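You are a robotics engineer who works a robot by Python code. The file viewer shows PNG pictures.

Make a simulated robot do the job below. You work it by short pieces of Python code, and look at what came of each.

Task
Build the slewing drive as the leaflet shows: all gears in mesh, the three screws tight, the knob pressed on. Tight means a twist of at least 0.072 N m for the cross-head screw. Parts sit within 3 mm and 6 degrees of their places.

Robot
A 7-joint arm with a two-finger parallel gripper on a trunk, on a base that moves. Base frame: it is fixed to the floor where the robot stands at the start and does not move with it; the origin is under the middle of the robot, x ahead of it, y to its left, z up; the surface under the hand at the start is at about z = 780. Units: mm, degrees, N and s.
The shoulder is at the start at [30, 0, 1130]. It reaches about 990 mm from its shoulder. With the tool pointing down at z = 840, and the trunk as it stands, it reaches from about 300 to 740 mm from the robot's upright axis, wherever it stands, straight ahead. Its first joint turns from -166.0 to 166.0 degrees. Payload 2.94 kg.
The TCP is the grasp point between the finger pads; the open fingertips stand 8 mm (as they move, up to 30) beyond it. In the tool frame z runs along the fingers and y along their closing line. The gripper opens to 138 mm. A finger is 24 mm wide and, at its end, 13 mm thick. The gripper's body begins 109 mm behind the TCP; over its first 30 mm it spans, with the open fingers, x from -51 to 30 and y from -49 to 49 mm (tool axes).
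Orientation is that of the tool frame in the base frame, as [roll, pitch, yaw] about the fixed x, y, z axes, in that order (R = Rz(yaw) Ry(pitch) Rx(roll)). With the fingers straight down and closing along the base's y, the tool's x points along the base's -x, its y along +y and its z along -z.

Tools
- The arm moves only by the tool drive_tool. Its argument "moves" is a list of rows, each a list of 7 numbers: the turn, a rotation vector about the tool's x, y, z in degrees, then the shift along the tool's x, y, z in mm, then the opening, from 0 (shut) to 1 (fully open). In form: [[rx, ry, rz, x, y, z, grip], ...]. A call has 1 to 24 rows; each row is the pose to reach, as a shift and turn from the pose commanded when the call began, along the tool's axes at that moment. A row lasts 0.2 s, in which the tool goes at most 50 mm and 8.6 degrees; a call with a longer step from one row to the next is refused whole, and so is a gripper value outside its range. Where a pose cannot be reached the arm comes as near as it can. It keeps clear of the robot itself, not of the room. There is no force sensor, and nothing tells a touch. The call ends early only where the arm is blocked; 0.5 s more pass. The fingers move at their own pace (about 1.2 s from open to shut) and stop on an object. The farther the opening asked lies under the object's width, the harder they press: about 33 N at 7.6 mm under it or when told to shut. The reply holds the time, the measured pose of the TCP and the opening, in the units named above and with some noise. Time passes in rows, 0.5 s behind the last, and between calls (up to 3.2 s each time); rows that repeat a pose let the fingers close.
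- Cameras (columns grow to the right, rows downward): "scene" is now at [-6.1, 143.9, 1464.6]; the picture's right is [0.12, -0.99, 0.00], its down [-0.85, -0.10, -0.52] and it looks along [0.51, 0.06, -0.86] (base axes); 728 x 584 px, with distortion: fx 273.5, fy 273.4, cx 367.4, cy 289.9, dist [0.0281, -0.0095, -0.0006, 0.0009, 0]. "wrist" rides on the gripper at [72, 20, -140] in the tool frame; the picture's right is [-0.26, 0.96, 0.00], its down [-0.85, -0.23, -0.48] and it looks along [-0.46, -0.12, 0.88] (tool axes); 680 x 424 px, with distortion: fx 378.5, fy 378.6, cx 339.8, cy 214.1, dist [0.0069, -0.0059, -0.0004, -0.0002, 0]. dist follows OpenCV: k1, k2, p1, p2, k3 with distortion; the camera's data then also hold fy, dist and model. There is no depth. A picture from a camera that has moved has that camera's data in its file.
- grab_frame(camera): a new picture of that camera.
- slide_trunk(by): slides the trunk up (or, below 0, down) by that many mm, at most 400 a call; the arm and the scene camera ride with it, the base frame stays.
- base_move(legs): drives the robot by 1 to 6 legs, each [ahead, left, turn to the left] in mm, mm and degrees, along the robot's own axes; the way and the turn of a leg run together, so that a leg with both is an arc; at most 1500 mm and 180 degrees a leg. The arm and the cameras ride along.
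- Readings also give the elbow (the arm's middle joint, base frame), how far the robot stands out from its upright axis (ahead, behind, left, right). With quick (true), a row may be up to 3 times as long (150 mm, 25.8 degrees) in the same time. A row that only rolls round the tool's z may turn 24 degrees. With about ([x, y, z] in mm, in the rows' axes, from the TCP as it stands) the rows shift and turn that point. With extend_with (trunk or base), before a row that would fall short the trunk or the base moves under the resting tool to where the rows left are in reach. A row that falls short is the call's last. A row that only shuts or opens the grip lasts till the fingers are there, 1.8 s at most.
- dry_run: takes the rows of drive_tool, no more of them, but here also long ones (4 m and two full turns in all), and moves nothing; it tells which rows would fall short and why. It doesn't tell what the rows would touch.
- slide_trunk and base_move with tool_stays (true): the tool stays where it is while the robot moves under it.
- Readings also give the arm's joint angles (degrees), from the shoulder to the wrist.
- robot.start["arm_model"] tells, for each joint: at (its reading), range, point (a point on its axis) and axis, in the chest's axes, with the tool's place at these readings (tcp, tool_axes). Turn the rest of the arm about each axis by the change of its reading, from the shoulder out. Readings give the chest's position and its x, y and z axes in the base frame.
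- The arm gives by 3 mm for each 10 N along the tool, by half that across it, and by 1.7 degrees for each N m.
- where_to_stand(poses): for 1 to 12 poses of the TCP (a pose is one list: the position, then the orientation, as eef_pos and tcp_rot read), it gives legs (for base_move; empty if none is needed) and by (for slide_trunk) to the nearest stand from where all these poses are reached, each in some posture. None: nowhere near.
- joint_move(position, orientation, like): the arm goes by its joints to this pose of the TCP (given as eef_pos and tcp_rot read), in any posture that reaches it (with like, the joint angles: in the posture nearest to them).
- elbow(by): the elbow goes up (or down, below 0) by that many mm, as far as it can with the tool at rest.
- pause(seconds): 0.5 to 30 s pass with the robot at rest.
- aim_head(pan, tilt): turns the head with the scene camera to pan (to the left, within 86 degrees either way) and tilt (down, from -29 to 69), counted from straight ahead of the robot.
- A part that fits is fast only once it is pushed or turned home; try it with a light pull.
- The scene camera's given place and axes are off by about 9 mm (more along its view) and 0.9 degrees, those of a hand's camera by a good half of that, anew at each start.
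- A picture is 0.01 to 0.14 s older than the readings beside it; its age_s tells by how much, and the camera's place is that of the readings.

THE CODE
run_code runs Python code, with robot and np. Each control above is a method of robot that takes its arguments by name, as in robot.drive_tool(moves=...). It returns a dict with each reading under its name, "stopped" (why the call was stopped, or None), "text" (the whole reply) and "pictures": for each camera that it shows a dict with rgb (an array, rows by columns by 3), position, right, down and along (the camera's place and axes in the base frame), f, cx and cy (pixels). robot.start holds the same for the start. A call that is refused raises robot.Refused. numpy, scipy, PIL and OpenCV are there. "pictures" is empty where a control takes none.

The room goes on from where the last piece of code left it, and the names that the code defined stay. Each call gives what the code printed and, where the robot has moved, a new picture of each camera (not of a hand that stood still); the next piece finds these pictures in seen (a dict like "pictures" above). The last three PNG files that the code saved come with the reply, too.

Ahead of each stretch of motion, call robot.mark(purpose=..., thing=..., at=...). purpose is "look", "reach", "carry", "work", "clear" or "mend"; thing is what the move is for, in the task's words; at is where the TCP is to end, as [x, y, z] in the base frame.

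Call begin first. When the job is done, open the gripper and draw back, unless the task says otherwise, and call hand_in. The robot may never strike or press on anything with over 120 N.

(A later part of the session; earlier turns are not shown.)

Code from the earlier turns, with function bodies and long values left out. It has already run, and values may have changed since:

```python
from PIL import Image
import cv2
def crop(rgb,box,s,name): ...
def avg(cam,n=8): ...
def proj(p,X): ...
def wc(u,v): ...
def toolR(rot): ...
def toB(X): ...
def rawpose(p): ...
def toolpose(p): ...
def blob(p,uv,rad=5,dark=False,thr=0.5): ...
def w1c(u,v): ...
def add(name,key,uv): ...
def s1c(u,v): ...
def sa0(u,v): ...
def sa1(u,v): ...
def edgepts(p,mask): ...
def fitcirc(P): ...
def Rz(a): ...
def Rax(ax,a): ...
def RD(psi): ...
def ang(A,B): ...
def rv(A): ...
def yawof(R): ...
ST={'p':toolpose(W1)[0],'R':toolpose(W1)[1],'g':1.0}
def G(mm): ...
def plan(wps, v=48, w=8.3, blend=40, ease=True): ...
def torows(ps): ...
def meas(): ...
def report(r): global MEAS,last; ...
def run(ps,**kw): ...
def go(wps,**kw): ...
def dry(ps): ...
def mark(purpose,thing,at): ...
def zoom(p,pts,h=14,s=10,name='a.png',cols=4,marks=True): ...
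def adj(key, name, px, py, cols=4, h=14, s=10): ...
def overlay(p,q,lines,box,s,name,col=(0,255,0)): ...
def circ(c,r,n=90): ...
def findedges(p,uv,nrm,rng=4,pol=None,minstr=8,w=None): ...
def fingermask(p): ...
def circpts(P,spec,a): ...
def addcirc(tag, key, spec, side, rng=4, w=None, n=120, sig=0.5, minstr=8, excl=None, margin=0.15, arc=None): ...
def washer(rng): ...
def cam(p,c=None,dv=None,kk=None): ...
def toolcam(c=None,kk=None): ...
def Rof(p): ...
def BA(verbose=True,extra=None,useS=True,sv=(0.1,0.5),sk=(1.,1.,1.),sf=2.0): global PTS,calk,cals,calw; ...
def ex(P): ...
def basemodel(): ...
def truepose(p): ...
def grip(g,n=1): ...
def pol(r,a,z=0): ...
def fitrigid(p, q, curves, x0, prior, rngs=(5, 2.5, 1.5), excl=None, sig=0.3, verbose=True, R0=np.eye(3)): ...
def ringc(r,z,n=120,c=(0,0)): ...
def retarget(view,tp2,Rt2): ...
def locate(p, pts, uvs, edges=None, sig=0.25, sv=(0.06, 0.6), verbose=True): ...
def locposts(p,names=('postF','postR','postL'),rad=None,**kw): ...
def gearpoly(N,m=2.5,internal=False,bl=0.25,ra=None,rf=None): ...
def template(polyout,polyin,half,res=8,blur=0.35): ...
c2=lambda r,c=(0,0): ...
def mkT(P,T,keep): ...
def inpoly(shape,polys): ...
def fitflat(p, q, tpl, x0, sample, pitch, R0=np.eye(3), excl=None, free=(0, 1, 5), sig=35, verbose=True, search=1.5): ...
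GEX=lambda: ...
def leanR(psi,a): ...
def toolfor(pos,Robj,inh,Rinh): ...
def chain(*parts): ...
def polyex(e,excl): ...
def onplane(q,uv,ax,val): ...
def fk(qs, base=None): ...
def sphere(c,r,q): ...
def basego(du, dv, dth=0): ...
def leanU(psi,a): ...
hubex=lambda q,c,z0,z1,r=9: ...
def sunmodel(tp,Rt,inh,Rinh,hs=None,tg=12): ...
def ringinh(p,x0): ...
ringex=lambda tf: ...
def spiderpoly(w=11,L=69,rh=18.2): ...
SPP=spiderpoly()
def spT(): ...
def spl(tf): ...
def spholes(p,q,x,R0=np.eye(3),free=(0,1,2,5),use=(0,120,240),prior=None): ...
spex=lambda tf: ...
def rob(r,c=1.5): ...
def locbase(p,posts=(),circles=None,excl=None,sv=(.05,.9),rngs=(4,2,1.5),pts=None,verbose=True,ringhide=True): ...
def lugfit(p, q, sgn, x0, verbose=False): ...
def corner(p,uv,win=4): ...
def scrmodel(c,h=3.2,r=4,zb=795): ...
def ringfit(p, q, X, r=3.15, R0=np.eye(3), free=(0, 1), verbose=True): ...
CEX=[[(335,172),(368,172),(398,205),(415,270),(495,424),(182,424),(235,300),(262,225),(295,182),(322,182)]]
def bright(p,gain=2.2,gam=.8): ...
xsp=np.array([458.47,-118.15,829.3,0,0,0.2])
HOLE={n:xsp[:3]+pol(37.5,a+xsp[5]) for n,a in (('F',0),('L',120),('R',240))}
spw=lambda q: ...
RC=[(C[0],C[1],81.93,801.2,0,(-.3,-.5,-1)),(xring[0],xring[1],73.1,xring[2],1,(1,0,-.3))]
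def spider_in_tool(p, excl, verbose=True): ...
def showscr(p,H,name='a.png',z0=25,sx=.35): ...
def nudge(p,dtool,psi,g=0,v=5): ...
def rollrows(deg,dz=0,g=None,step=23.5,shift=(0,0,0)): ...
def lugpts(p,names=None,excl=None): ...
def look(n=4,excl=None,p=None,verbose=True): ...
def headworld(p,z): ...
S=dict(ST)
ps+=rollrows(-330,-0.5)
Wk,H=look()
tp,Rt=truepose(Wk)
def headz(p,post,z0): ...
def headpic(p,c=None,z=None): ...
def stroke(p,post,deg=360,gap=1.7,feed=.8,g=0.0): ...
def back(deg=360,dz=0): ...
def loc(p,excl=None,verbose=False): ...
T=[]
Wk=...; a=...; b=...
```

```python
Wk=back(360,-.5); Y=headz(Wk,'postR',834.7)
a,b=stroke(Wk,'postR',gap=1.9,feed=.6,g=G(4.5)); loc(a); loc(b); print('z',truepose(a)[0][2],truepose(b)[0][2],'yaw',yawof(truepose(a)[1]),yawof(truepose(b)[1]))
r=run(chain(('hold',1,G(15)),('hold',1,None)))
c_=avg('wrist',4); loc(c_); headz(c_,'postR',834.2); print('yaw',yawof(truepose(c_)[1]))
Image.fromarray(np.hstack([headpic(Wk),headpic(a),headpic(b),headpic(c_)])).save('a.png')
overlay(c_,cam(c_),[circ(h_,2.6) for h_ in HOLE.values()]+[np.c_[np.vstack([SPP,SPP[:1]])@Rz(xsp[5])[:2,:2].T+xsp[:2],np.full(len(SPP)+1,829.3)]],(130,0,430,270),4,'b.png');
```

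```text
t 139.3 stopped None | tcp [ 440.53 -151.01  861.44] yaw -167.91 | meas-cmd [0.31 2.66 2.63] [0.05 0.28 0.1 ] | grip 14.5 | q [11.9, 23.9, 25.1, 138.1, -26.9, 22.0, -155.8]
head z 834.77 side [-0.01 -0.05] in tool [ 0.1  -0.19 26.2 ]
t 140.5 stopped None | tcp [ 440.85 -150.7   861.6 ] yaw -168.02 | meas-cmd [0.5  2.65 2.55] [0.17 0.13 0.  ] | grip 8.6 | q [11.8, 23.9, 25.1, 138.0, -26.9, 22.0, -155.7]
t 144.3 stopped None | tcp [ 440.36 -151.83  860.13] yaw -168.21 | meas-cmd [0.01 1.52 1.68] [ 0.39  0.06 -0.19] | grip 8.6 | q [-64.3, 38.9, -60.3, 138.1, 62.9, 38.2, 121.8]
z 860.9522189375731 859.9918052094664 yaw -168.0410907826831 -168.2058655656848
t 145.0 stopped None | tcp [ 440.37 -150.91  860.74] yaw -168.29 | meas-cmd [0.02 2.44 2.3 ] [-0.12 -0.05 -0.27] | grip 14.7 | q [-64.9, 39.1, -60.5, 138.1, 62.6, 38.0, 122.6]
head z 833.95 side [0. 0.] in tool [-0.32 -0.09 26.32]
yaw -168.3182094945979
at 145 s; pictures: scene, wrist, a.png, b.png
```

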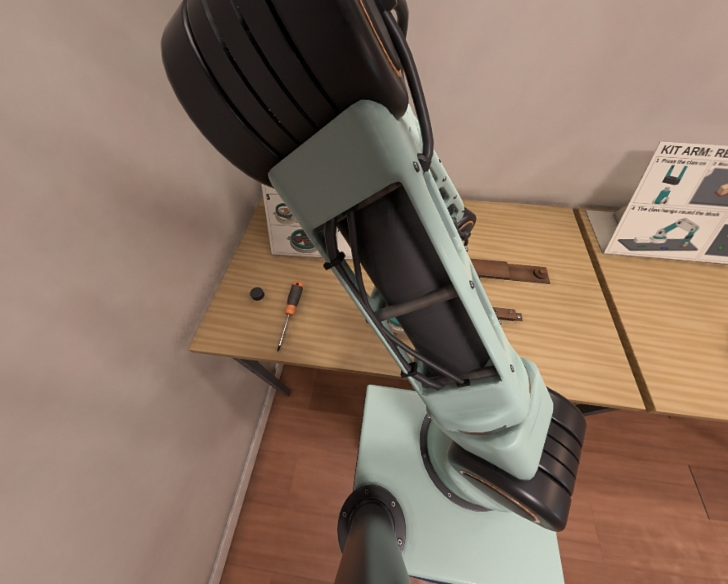

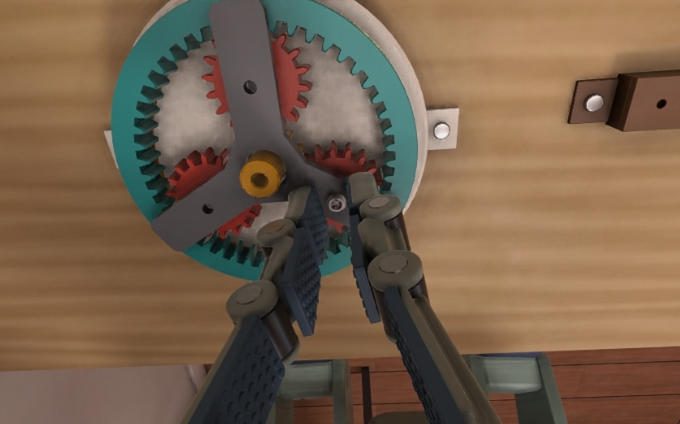

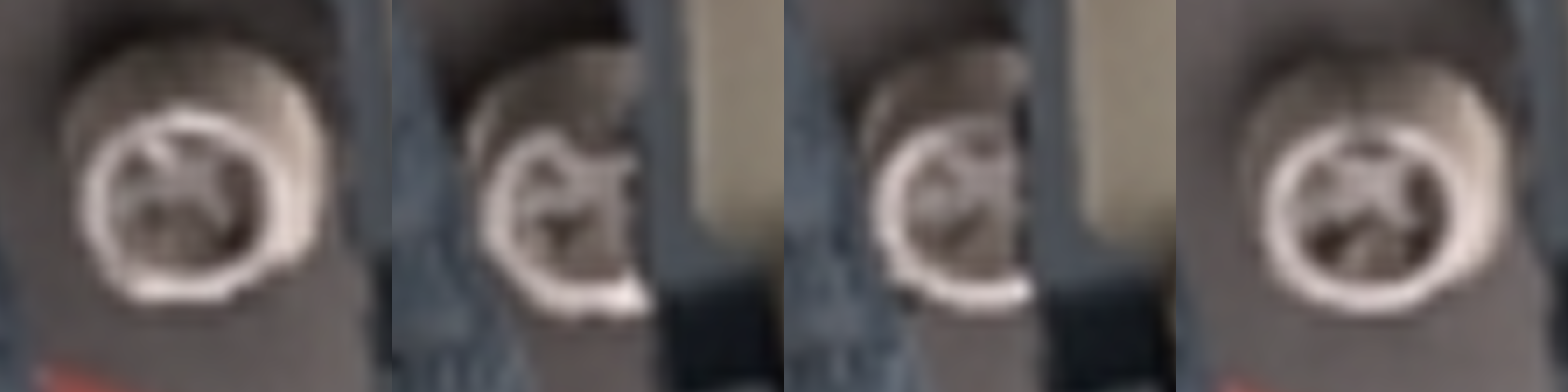

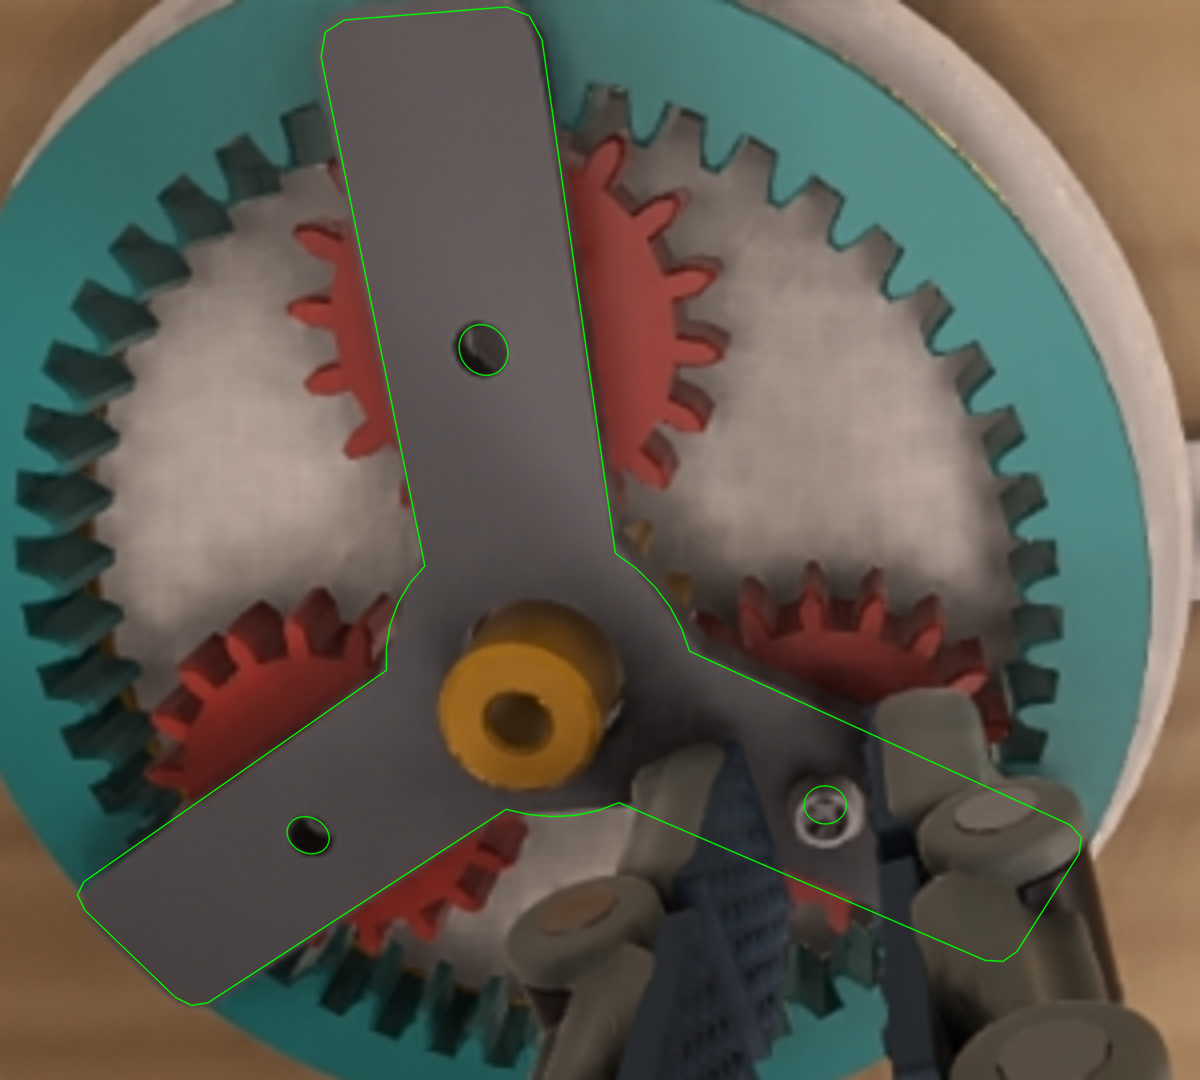

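```python
r=run(rollrows(-360,-.4)); Wk=avg('wrist',4); loc(Wk); Y=headz(Wk,'postR',834)
a,b=stroke(Wk,'postR',gap=1.6,feed=.4,g=G(4.5)); loc(a); loc(b); print('z',truepose(a)[0][2],truepose(b)[0][2],'yaw',yawof(truepose(a)[1]),yawof(truepose(b)[1]))
r=run(chain(('hold',1,G(15)),('hold',1,None)))
c_=avg('wrist',4); loc(c_); headz(c_,'postR',833.5); print('yaw',yawof(truepose(c_)[1]))
Image.fromarray(np.hstack([headpic(Wk),headpic(a),headpic(b),headpic(c_)])).save('a.png')
overlay(c_,cam(c_),[circ(h_,2.6) for h_ in HOLE.values()]+[np.c_[np.vstack([SPP,SPP[:1]])@Rz(xsp[5])[:2,:2].T+xsp[:2],np.full(len(SPP)+1,829.3)]],(130,0,430,270),4,'b.png');
```

```text
t 148.8 stopped None | tcp [ 440.07 -151.07  860.02] yaw -167.89 | meas-cmd [-0.27  2.28  1.17] [0.29 0.29 0.13] | grip 14.7 | q [12.9, 24.2, 26.1, 137.8, -27.4, 22.4, -155.6]
head z 833.79 side [-0.01 -0.07] in tool [-0.25 -0.5  26.6 ]
t 149.9 stopped None | tcp [ 439.28 -150.09  861.98] yaw -167.97 | meas-cmd [-0.73  2.65  2.62] [0.01 0.28 0.04] | grip 2.1 | q [12.0, 23.9, 25.8, 137.8, -27.7, 22.8, -154.8]
t 153.7 stopped None | tcp [ 440.08 -150.49  861.76] yaw -168.17 | meas-cmd [0.07 2.24 2.8 ] [ 0.22  0.26 -0.16] | grip 2.5 | q [-65.4, 39.2, -61.2, 137.9, 62.2, 38.8, 122.9]
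z 861.9070358556417 861.8488089857279 yaw -167.97897888720772 -168.16709313596678
t 154.4 stopped None | tcp [ 439.68 -150.02  861.9 ] yaw -168.78 | meas-cmd [-0.33  2.71  2.94] [ 0.25  0.13 -0.76] | grip 14.9 | q [-65.4, 39.3, -61.2, 137.9, 62.4, 38.7, 123.2]
head z 833.58 side [0.   0.02] in tool [-0.22  0.52 27.84]
yaw -168.77104266475044
at 154 s; pictures: scene, wrist, a.png, b.png
```

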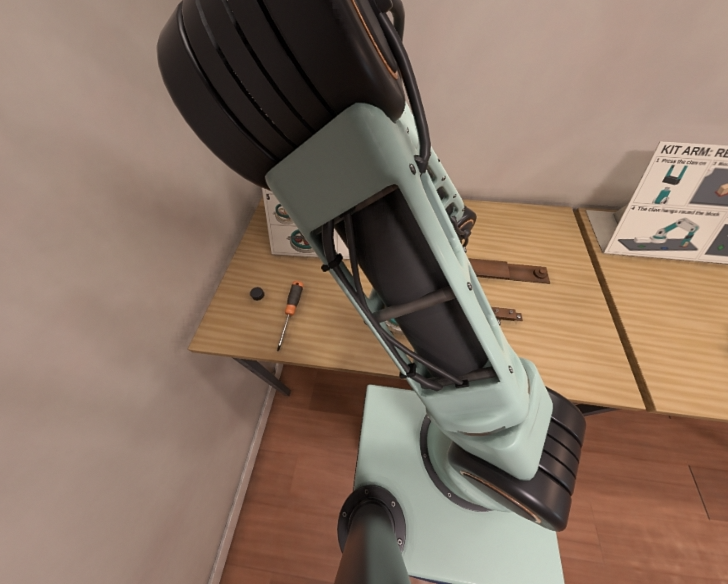

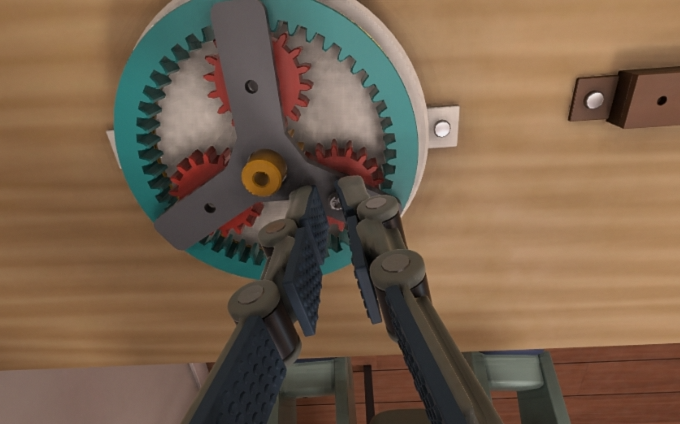

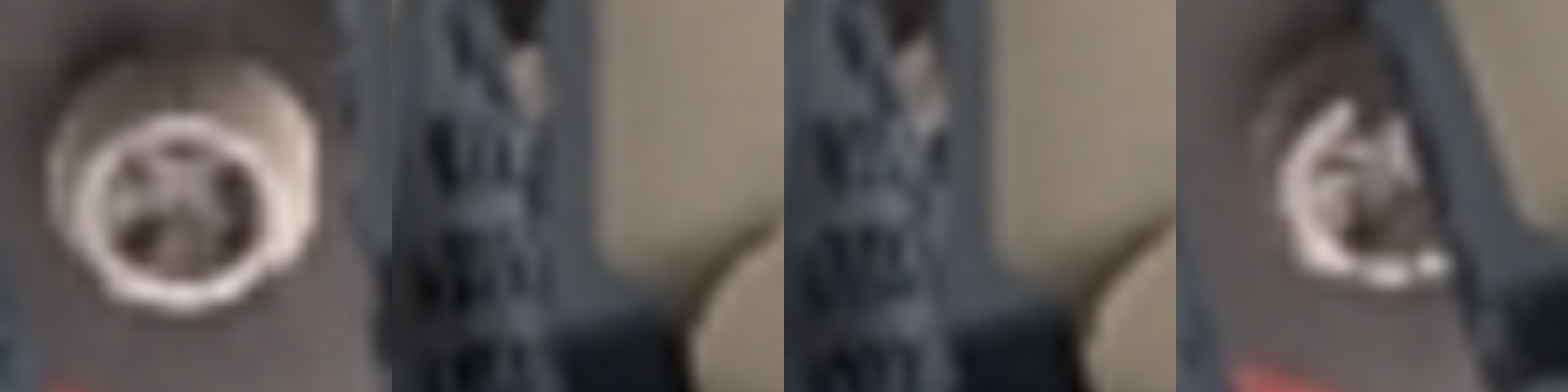

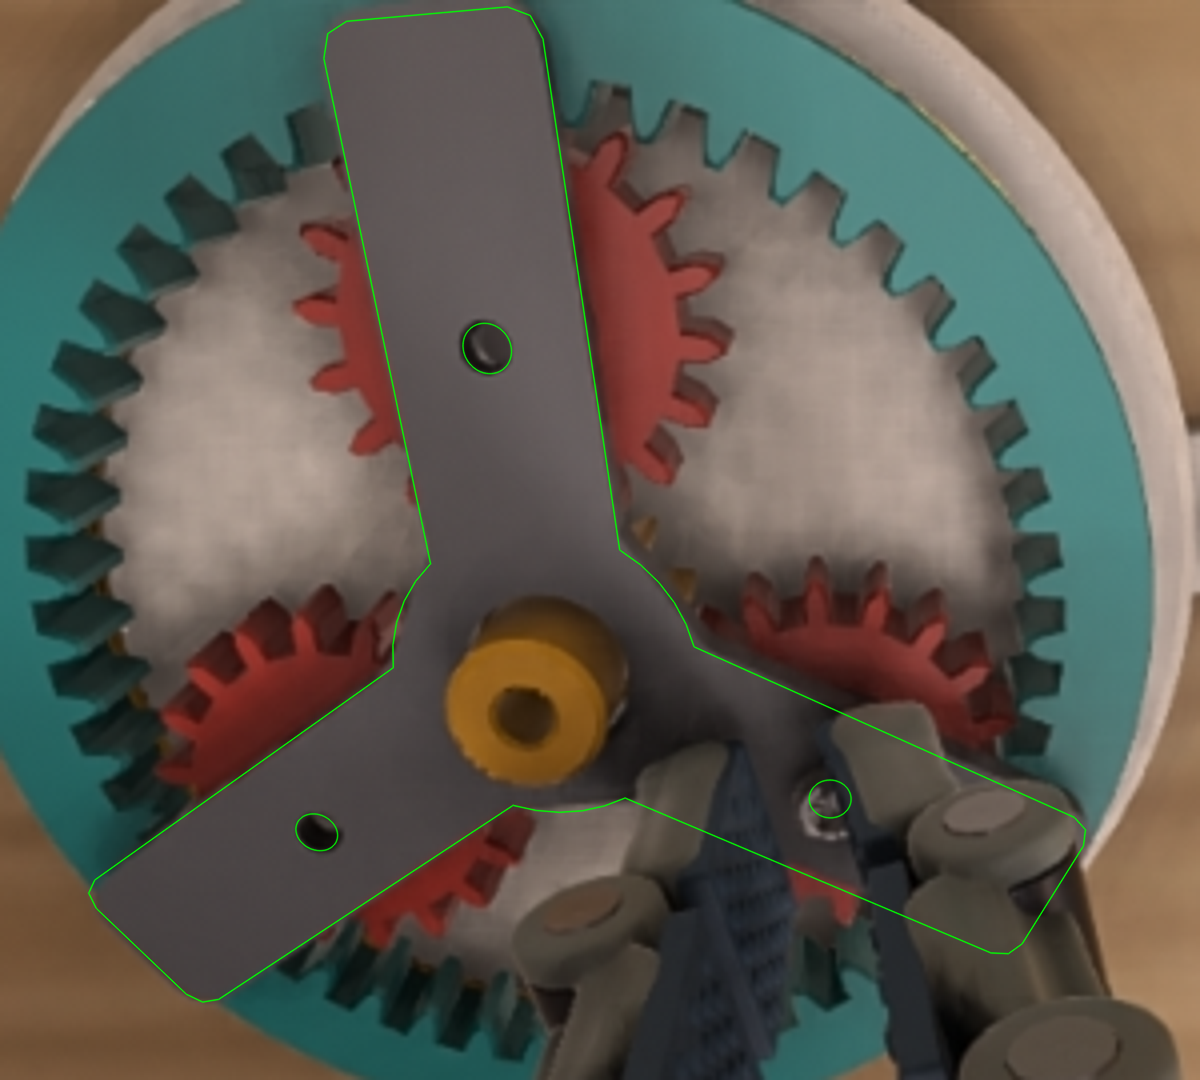

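```python
mark('clear','screw 1',ST['p']+[0,0,14])
r=go([(ST['p']+[0,0,14],ST['R'],G(20),7)],ease=False)
c_=avg('wrist',6); loc(c_,verbose=True); Y=headz(c_,'postR',833.5)
Image.fromarray(np.hstack([headpic(Wk),headpic(c_,Y)])).save('a.png')
crop(c_['rgb'],(240,130,440,330),5,'b.png')
```

```text
t 155.2 stopped None | tcp [ 439.66 -149.91  876.  ] yaw -168.22 | meas-cmd [-0.36  2.83  3.04] [ 0.19  0.06 -0.2 ] | grip 19.9 | q [-67.8, 37.6, -64.3, 138.0, 59.0, 39.9, 125.4]
dv [ 0.01  0.   -0.03  0.11 -0.39 -0.61] +- [0.1  0.09 0.16] n 31 med 0.08 pts [-0.17  0.   -0.14  0.18 -0.09 -0.03]
head z 833.82 side [0.01 0.09] in tool [ 0.02  0.49 41.56]
at 155 s; pictures: scene, wrist, a.png, b.png
```

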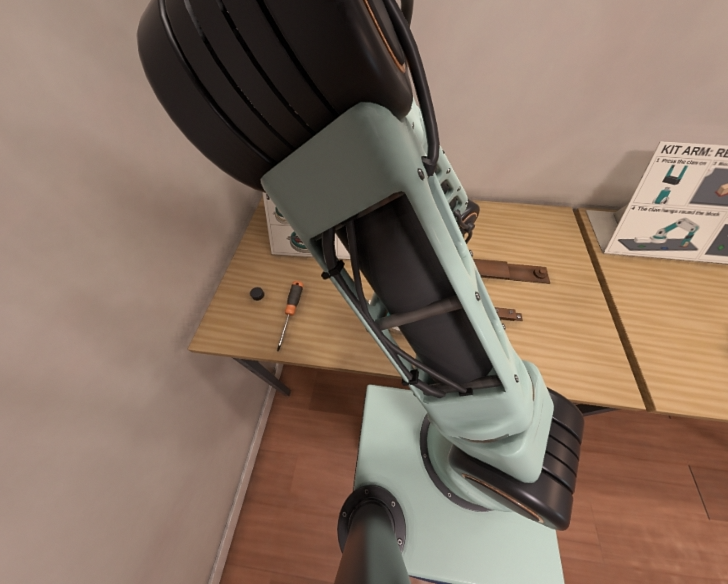

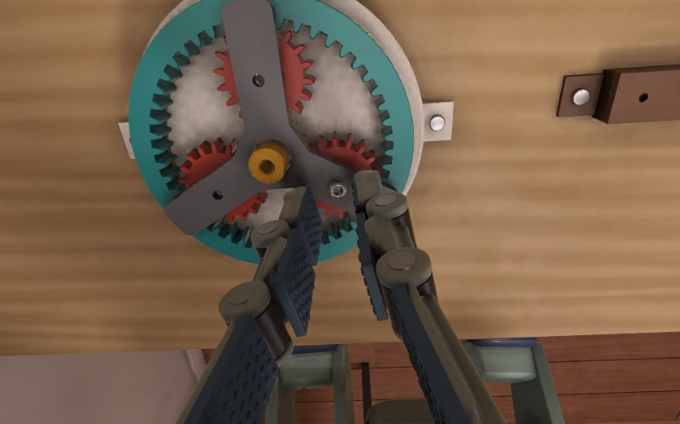

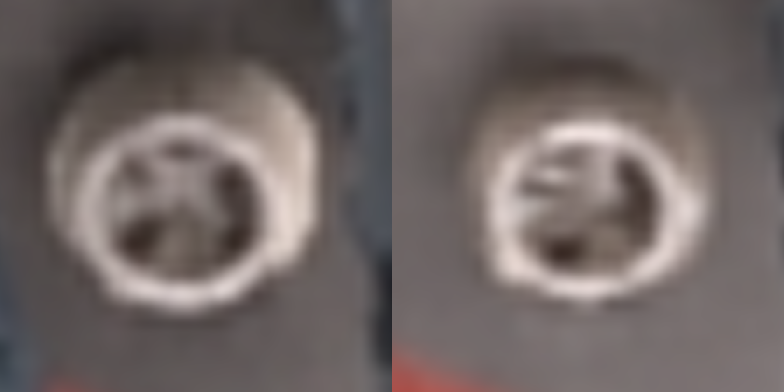

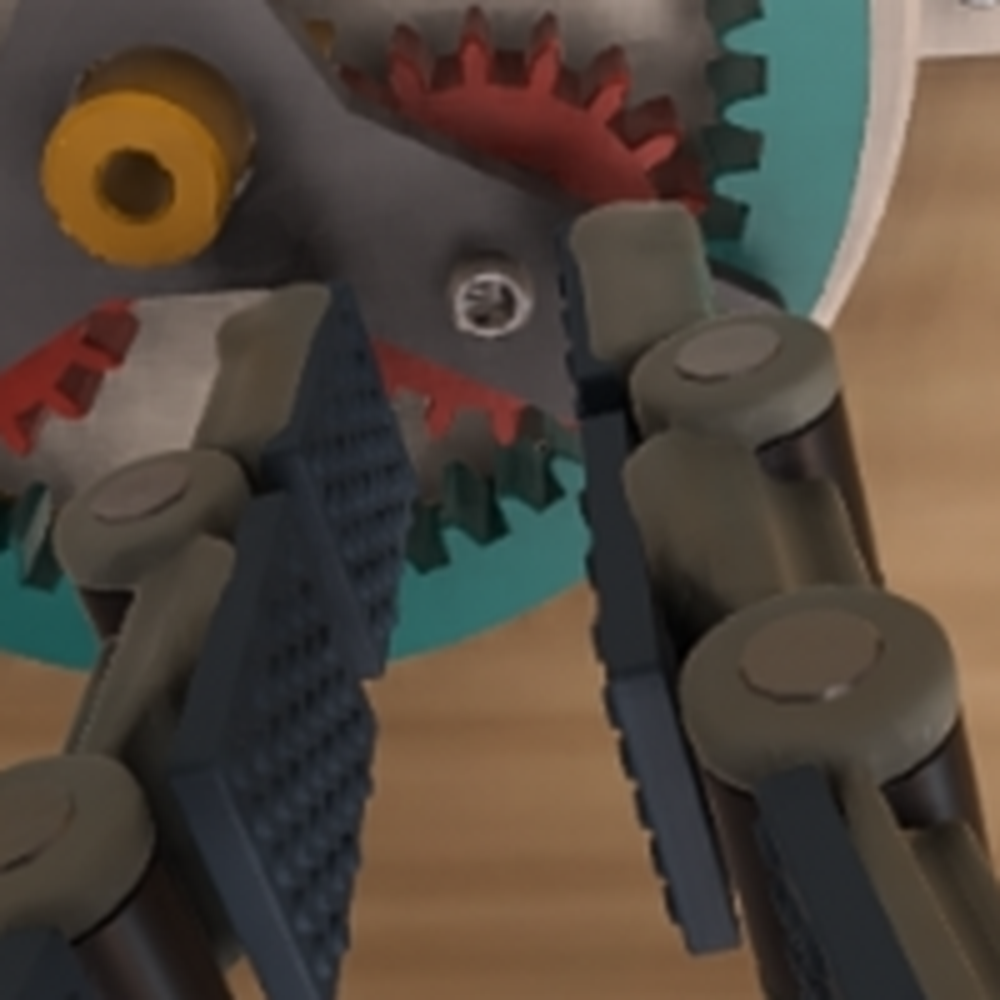

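```python
s2=np.array([468.5,-358.5,803.0])
mark('reach','screw 2',s2+[0,0,25])
off=np.array([-.5,2.3,1.5]); p0=ST['p'].copy()
ps=plan([(p0+[5,-20,18],RD(-140),G(22)),((462,-300,893),RD(-50),G(22)),(s2+[0,0,62]-off,RD(0),G(22)),(s2+[0,0,42]-off,RD(0),G(22),14)],w=19,v=42,blend=15); print(len(ps))
r=run(ps,quick=True)
Wg=avg('wrist',4); q=cam(Wg)
hs=ringfit(Wg,q,s2,r=3.4); hs3=ringfit(Wg,q,[468.4,-394.6,803],r=3.4)
Image.fromarray(np.hstack([headpic(Wg,hs),headpic(Wg,hs3)])).save('a.png')
```

```text
12
t 158.1 stopped None | tcp [ 467.84 -357.98  844.24] yaw 0.08 | meas-cmd [-1.16  2.82  0.74] [0.3  0.21 0.08] | grip 22.0 | q [3.9, 31.2, -21.5, 127.8, 26.5, 25.5, -47.2]
head [ 468.63 -357.62  803.  ] score 3.6
head [ 468.7  -393.53  803.  ] score 5.7
at 158 s; pictures: scene, wrist, a.png
```

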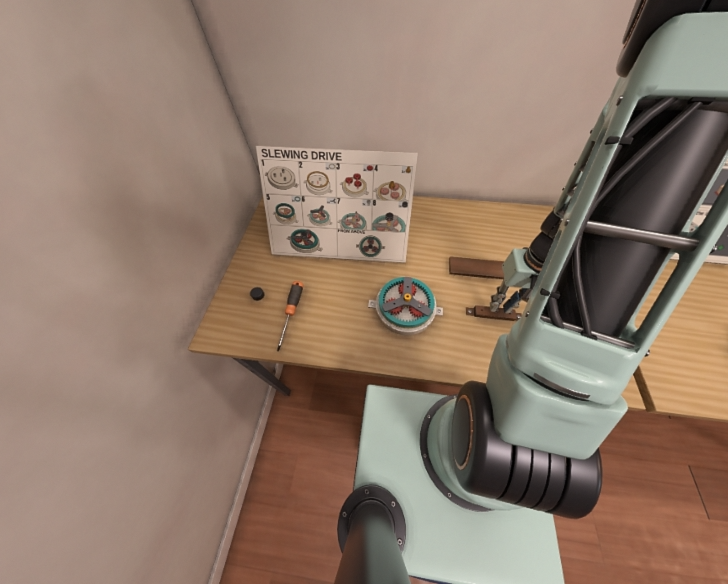

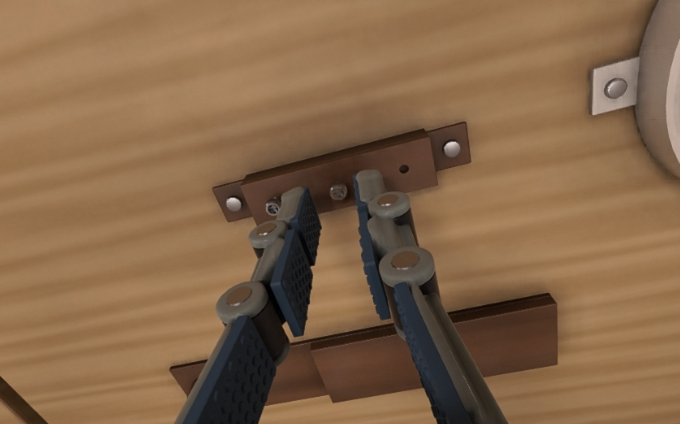

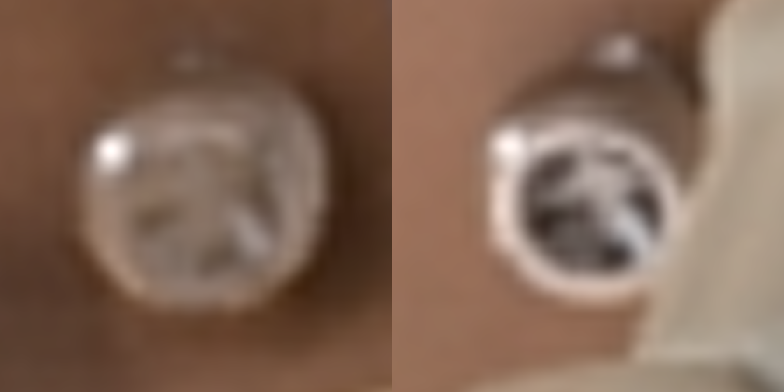

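```python
pc,Rc=retarget(toolpose(Wg),hs+[0,0.2,25.2],RD(0))
r=run(chain(([(pc,Rc,G(17))],dict(v=9))))
Wg=avg('wrist',6)
h=ringfit(Wg,toolcam(),[0,0,25.0],r=3.4); h3=ringfit(Wg,cam(Wg),hs3,r=3.4)
def headmodel(h): return [(circ(h,3.8),(0,255,0)),(circ(h+[0,0,1],4.45),(255,0,0)),(circ(h+[0,0,4.5],4.45),(0,0,255))]
a=overlay(bright(Wg,1.6),toolcam(),headmodel(h),(318,185,354,220),18,None); b=overlay(bright(Wg,1.6),toolcam(),[],(318,185,354,220),18,None); Image.fromarray(np.hstack([a,b])).save('a.png')
```

```text
t 159.0 stopped None | tcp [ 468.35 -358.58  827.72] yaw 0.03 | meas-cmd [-1.44  1.67  0.26] [0.48 0.38 0.11] | grip 16.7 | q [5.5, 33.5, -19.5, 127.5, 28.0, 23.3, -48.3]
head [-0.35  0.12 25.  ] score 3.2
head [ 468.08 -394.75  803.  ] score 3.3
at 159 s; pictures: scene, wrist, a.png
```

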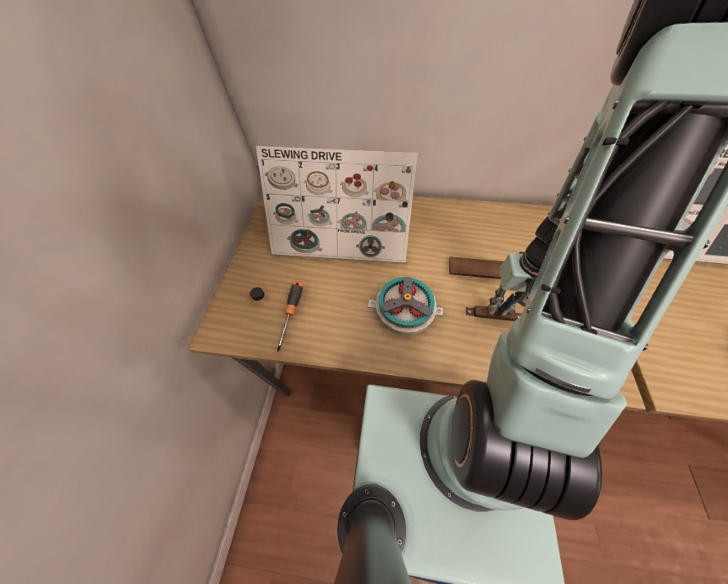

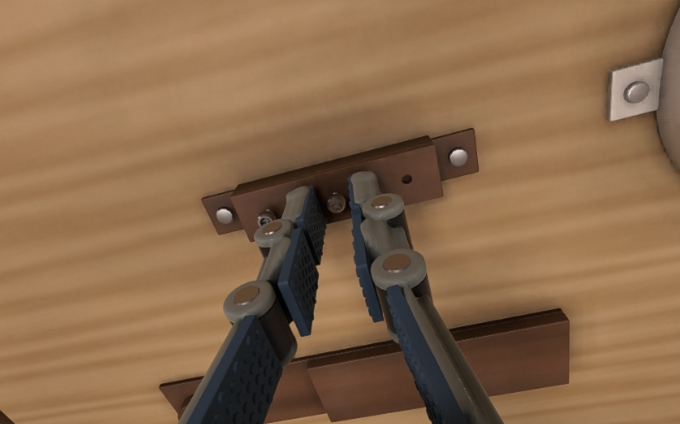

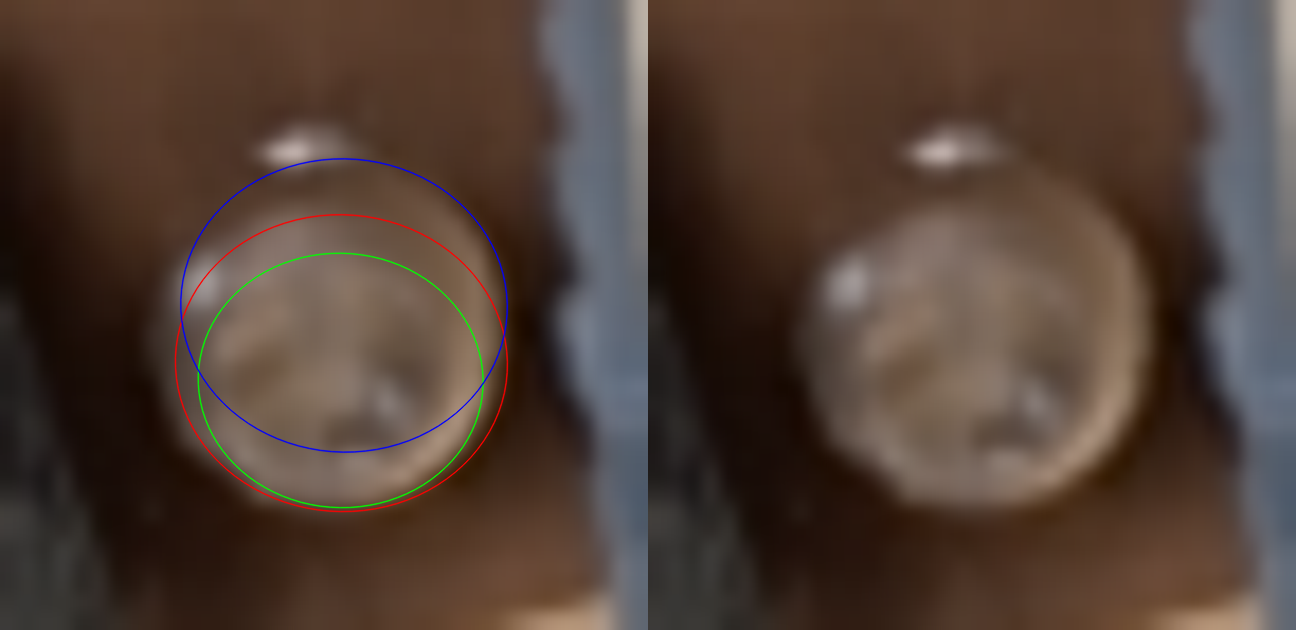

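```python
import inspect
W=avg('wrist',4); S=avg('scene',4)
Image.fromarray(W['rgb']).resize((1360,848),Image.LANCZOS).save('w.png')
Image.fromarray(S['rgb']).resize((1456,1168),Image.LANCZOS).save('s.png')
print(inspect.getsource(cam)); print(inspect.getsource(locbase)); print(toolpose(W)); print(W['r']['text'])
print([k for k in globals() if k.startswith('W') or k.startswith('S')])
```

```text
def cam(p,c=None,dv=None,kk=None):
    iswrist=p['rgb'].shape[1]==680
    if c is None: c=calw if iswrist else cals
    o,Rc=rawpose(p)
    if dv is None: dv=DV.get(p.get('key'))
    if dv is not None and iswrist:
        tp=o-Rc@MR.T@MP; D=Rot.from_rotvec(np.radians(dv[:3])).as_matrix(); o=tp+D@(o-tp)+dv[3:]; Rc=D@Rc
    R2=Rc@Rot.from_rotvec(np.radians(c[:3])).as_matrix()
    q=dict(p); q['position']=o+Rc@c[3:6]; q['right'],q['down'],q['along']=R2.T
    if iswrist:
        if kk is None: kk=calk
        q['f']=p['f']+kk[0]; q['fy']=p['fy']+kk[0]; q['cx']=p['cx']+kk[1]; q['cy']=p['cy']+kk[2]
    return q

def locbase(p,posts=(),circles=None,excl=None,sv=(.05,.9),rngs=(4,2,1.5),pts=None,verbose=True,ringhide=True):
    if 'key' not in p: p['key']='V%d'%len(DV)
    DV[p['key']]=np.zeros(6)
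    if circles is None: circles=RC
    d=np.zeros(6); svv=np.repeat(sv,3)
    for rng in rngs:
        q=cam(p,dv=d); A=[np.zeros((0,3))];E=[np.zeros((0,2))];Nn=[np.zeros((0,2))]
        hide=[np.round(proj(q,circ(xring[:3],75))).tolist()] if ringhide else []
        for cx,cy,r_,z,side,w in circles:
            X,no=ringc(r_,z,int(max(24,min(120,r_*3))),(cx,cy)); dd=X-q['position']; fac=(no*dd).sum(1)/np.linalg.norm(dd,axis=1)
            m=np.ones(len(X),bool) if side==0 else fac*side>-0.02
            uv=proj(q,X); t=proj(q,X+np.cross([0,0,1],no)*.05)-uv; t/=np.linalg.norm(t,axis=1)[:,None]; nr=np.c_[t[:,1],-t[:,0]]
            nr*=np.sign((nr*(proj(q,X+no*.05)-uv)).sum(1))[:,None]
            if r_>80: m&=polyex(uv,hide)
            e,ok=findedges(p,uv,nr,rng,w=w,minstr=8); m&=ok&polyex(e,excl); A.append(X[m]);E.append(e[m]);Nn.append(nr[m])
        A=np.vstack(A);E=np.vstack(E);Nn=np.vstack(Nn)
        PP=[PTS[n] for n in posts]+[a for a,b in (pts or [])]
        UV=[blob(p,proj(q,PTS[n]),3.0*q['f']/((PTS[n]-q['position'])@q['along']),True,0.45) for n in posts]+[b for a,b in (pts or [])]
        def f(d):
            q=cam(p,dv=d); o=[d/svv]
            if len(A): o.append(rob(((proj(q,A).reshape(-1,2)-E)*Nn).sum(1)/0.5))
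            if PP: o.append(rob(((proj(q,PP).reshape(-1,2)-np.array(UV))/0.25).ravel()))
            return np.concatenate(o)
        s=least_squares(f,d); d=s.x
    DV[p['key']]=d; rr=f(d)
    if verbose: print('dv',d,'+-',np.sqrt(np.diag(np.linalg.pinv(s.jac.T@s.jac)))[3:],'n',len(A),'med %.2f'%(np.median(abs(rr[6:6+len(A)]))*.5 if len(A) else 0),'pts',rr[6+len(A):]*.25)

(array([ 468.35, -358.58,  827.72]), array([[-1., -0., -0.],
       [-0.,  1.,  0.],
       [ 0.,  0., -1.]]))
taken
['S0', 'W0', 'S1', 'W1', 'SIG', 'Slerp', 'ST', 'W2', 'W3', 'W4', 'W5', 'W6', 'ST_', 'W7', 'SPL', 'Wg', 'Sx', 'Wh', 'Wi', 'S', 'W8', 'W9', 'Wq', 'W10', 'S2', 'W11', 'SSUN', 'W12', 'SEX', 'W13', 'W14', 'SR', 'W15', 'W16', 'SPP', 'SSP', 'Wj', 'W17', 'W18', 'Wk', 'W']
at 159 s; pictures: w.png, s.png
```

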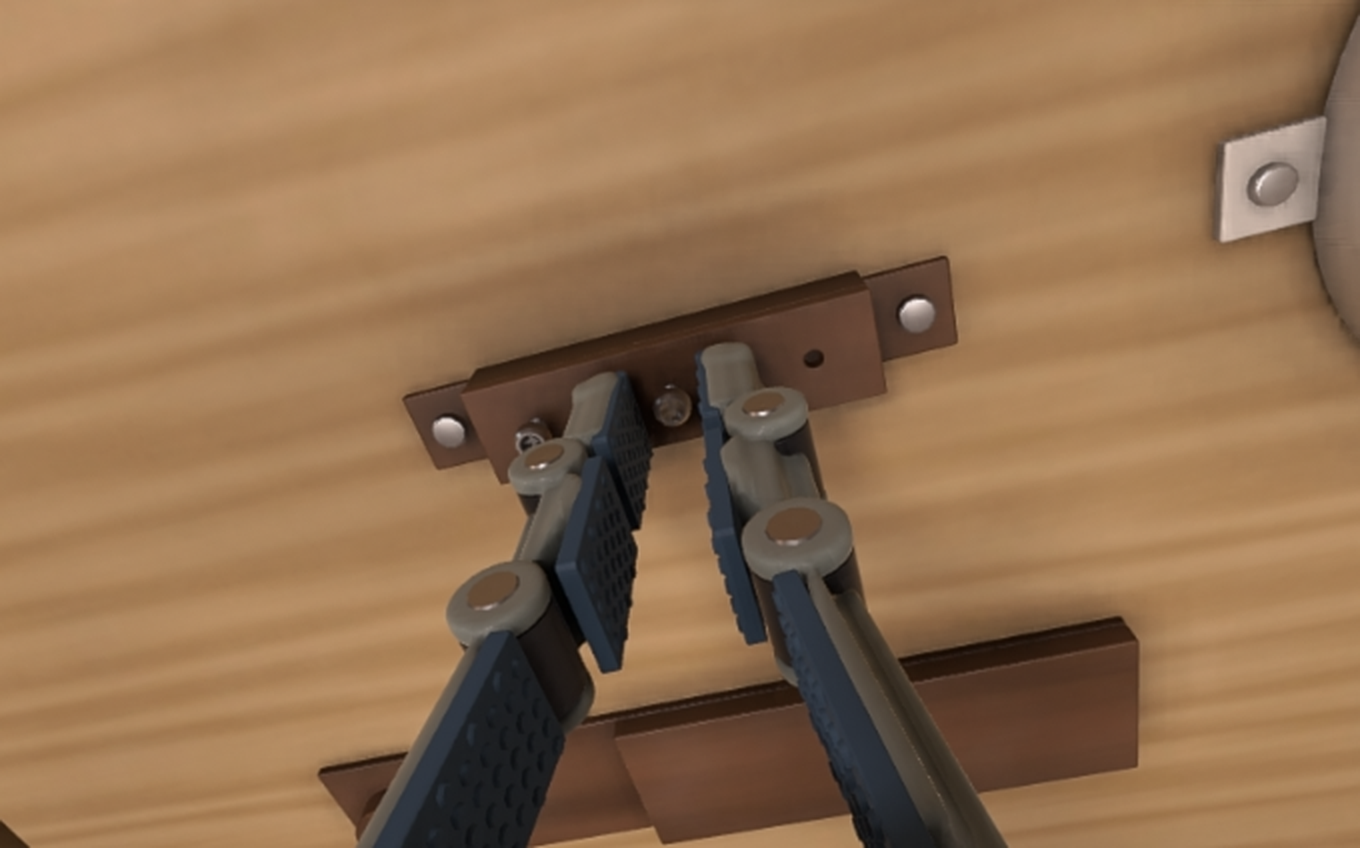

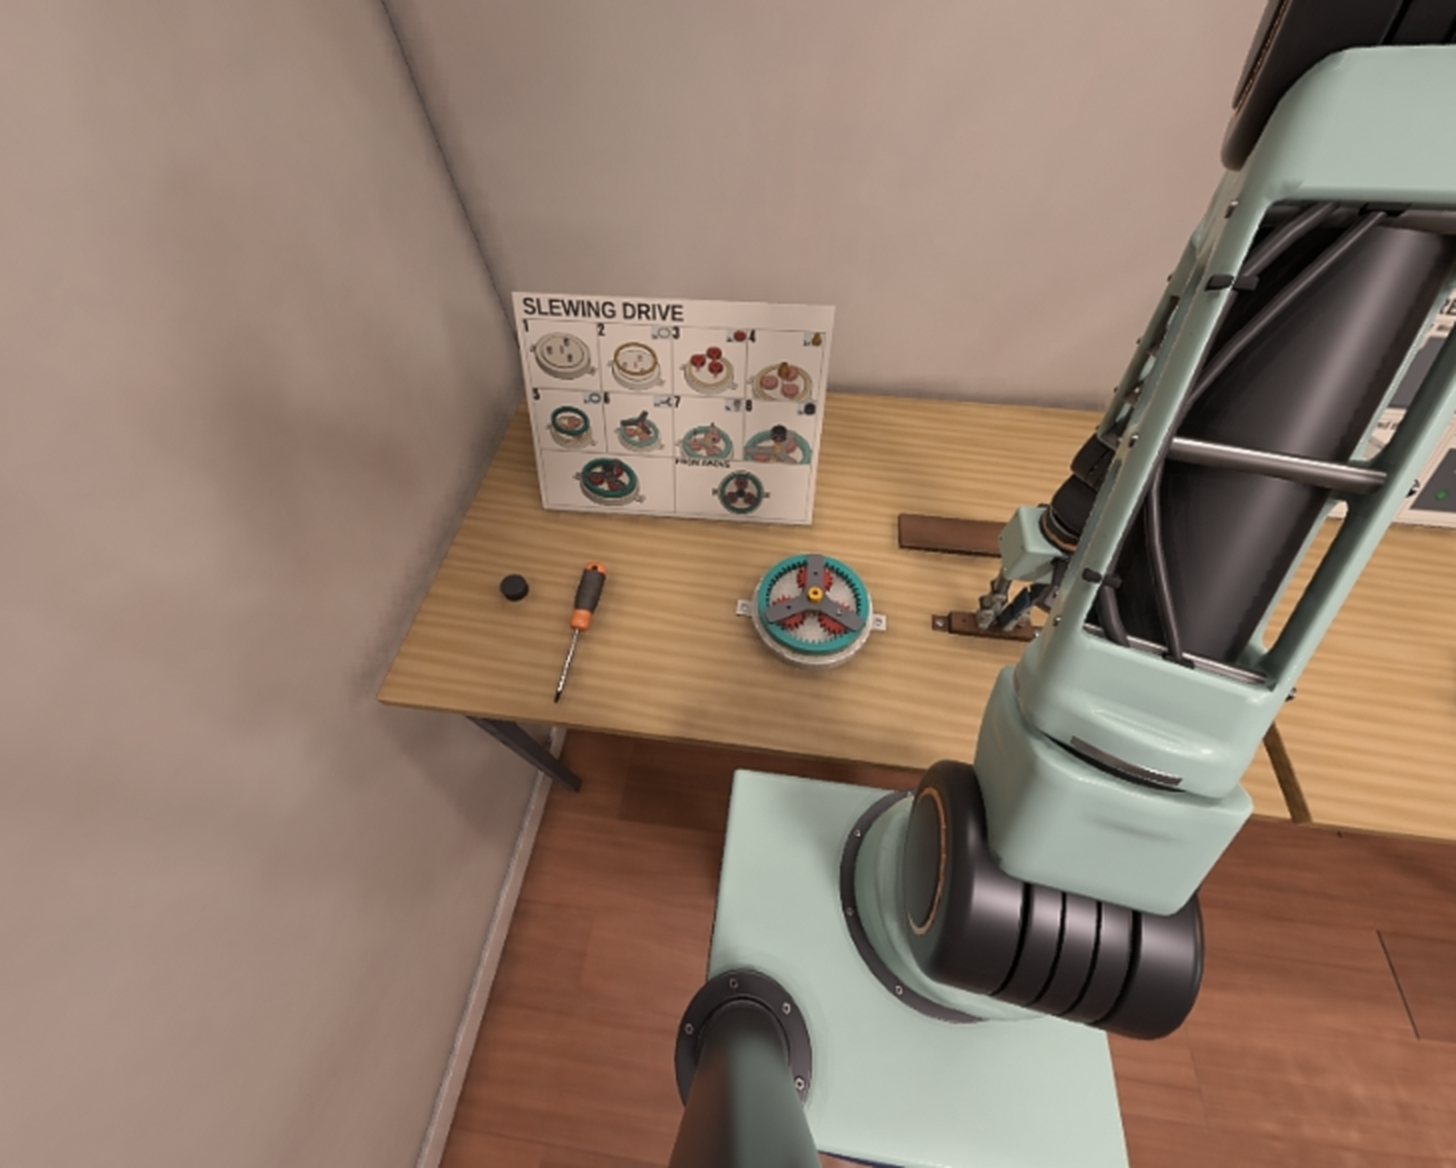

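```python
W=avg('wrist',12)
crop(bright(W)['rgb'],(240,170,400,250),8,'a.png')
```

```text
at 159 s; pictures: a.png
```

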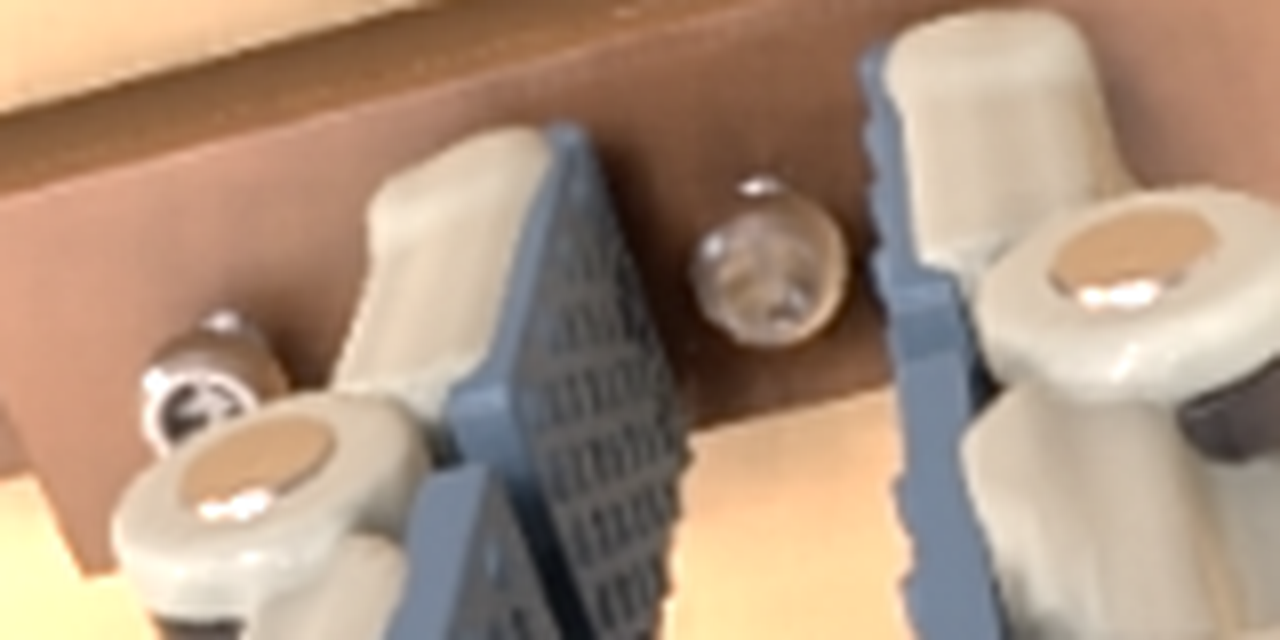

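```python
grip(0.0)
Wa=avg('wrist',3); print(Wa['r']['grip_width'])
mark('carry','screw 2',HOLE['L']+[0,0,33])
go([(ST['p']+[0,0,22],ST['R'],0.0,6)])
Wb=avg('wrist',6)
print(toolpose(Wb))
X=ringfit(Wb,toolcam(),[0.3,0,25],r=3.4)
showscr(Wb,np.array([0,0,47.]),'a.png')
```

```text
t 159.8 stopped None | tcp [ 469.34 -357.43  827.22] yaw 0.04 | meas-cmd [-0.45  2.82 -0.25] [0.08 0.26 0.12] | grip 8.6 | q [5.0, 33.3, -19.7, 127.9, 27.9, 22.7, -47.9]
Traceback (most recent call last):
  File "code91", line 2, in <module>
    Wa=avg('wrist',3); print(Wa['r']['grip_width'])
                             ~~~~~~~^^^^^^^^^^^^^^
KeyError: 'grip_width'
at 160 s; pictures: scene, wrist
```

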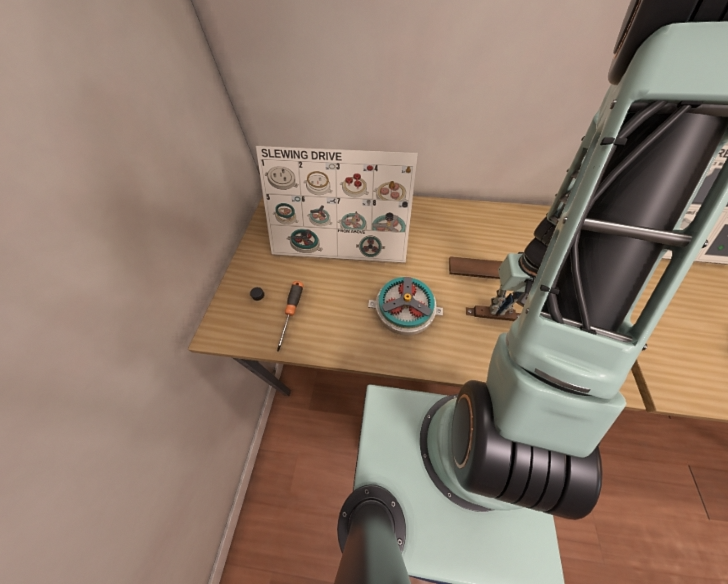

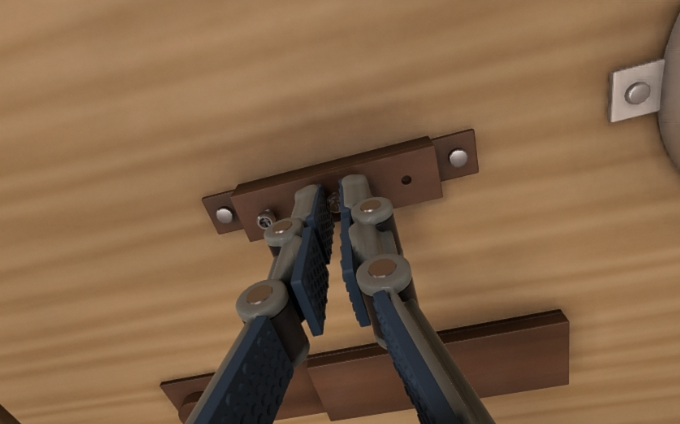

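```python
mark('carry','screw 2',HOLE['L']+[0,0,33])
go([(ST['p']+[0,0,22],ST['R'],0.0,6)])
Wb=avg('wrist',8)
print(toolpose(Wb))
X=ringfit(Wb,toolcam(),[0.3,0,25],r=3.4)
showscr(Wb,np.array([0,0,47.]),'a.png')
```

```text
t 161.3 stopped None | tcp [ 468.13 -357.6   850.7 ] yaw 0.01 | meas-cmd [-1.66  2.64  1.23] [0.05 0.36 0.09] | grip 8.6 | q [2.6, 30.3, -22.6, 127.9, 25.3, 26.0, -45.6]
(array([ 468.13, -357.6 ,  850.7 ]), array([[-1., -0., -0.],
       [-0.,  1., -0.],
       [ 0., -0., -1.]]))
head [-1.13  0.45 25.  ] score 1.7
at 161 s; pictures: scene, wrist, a.png
```

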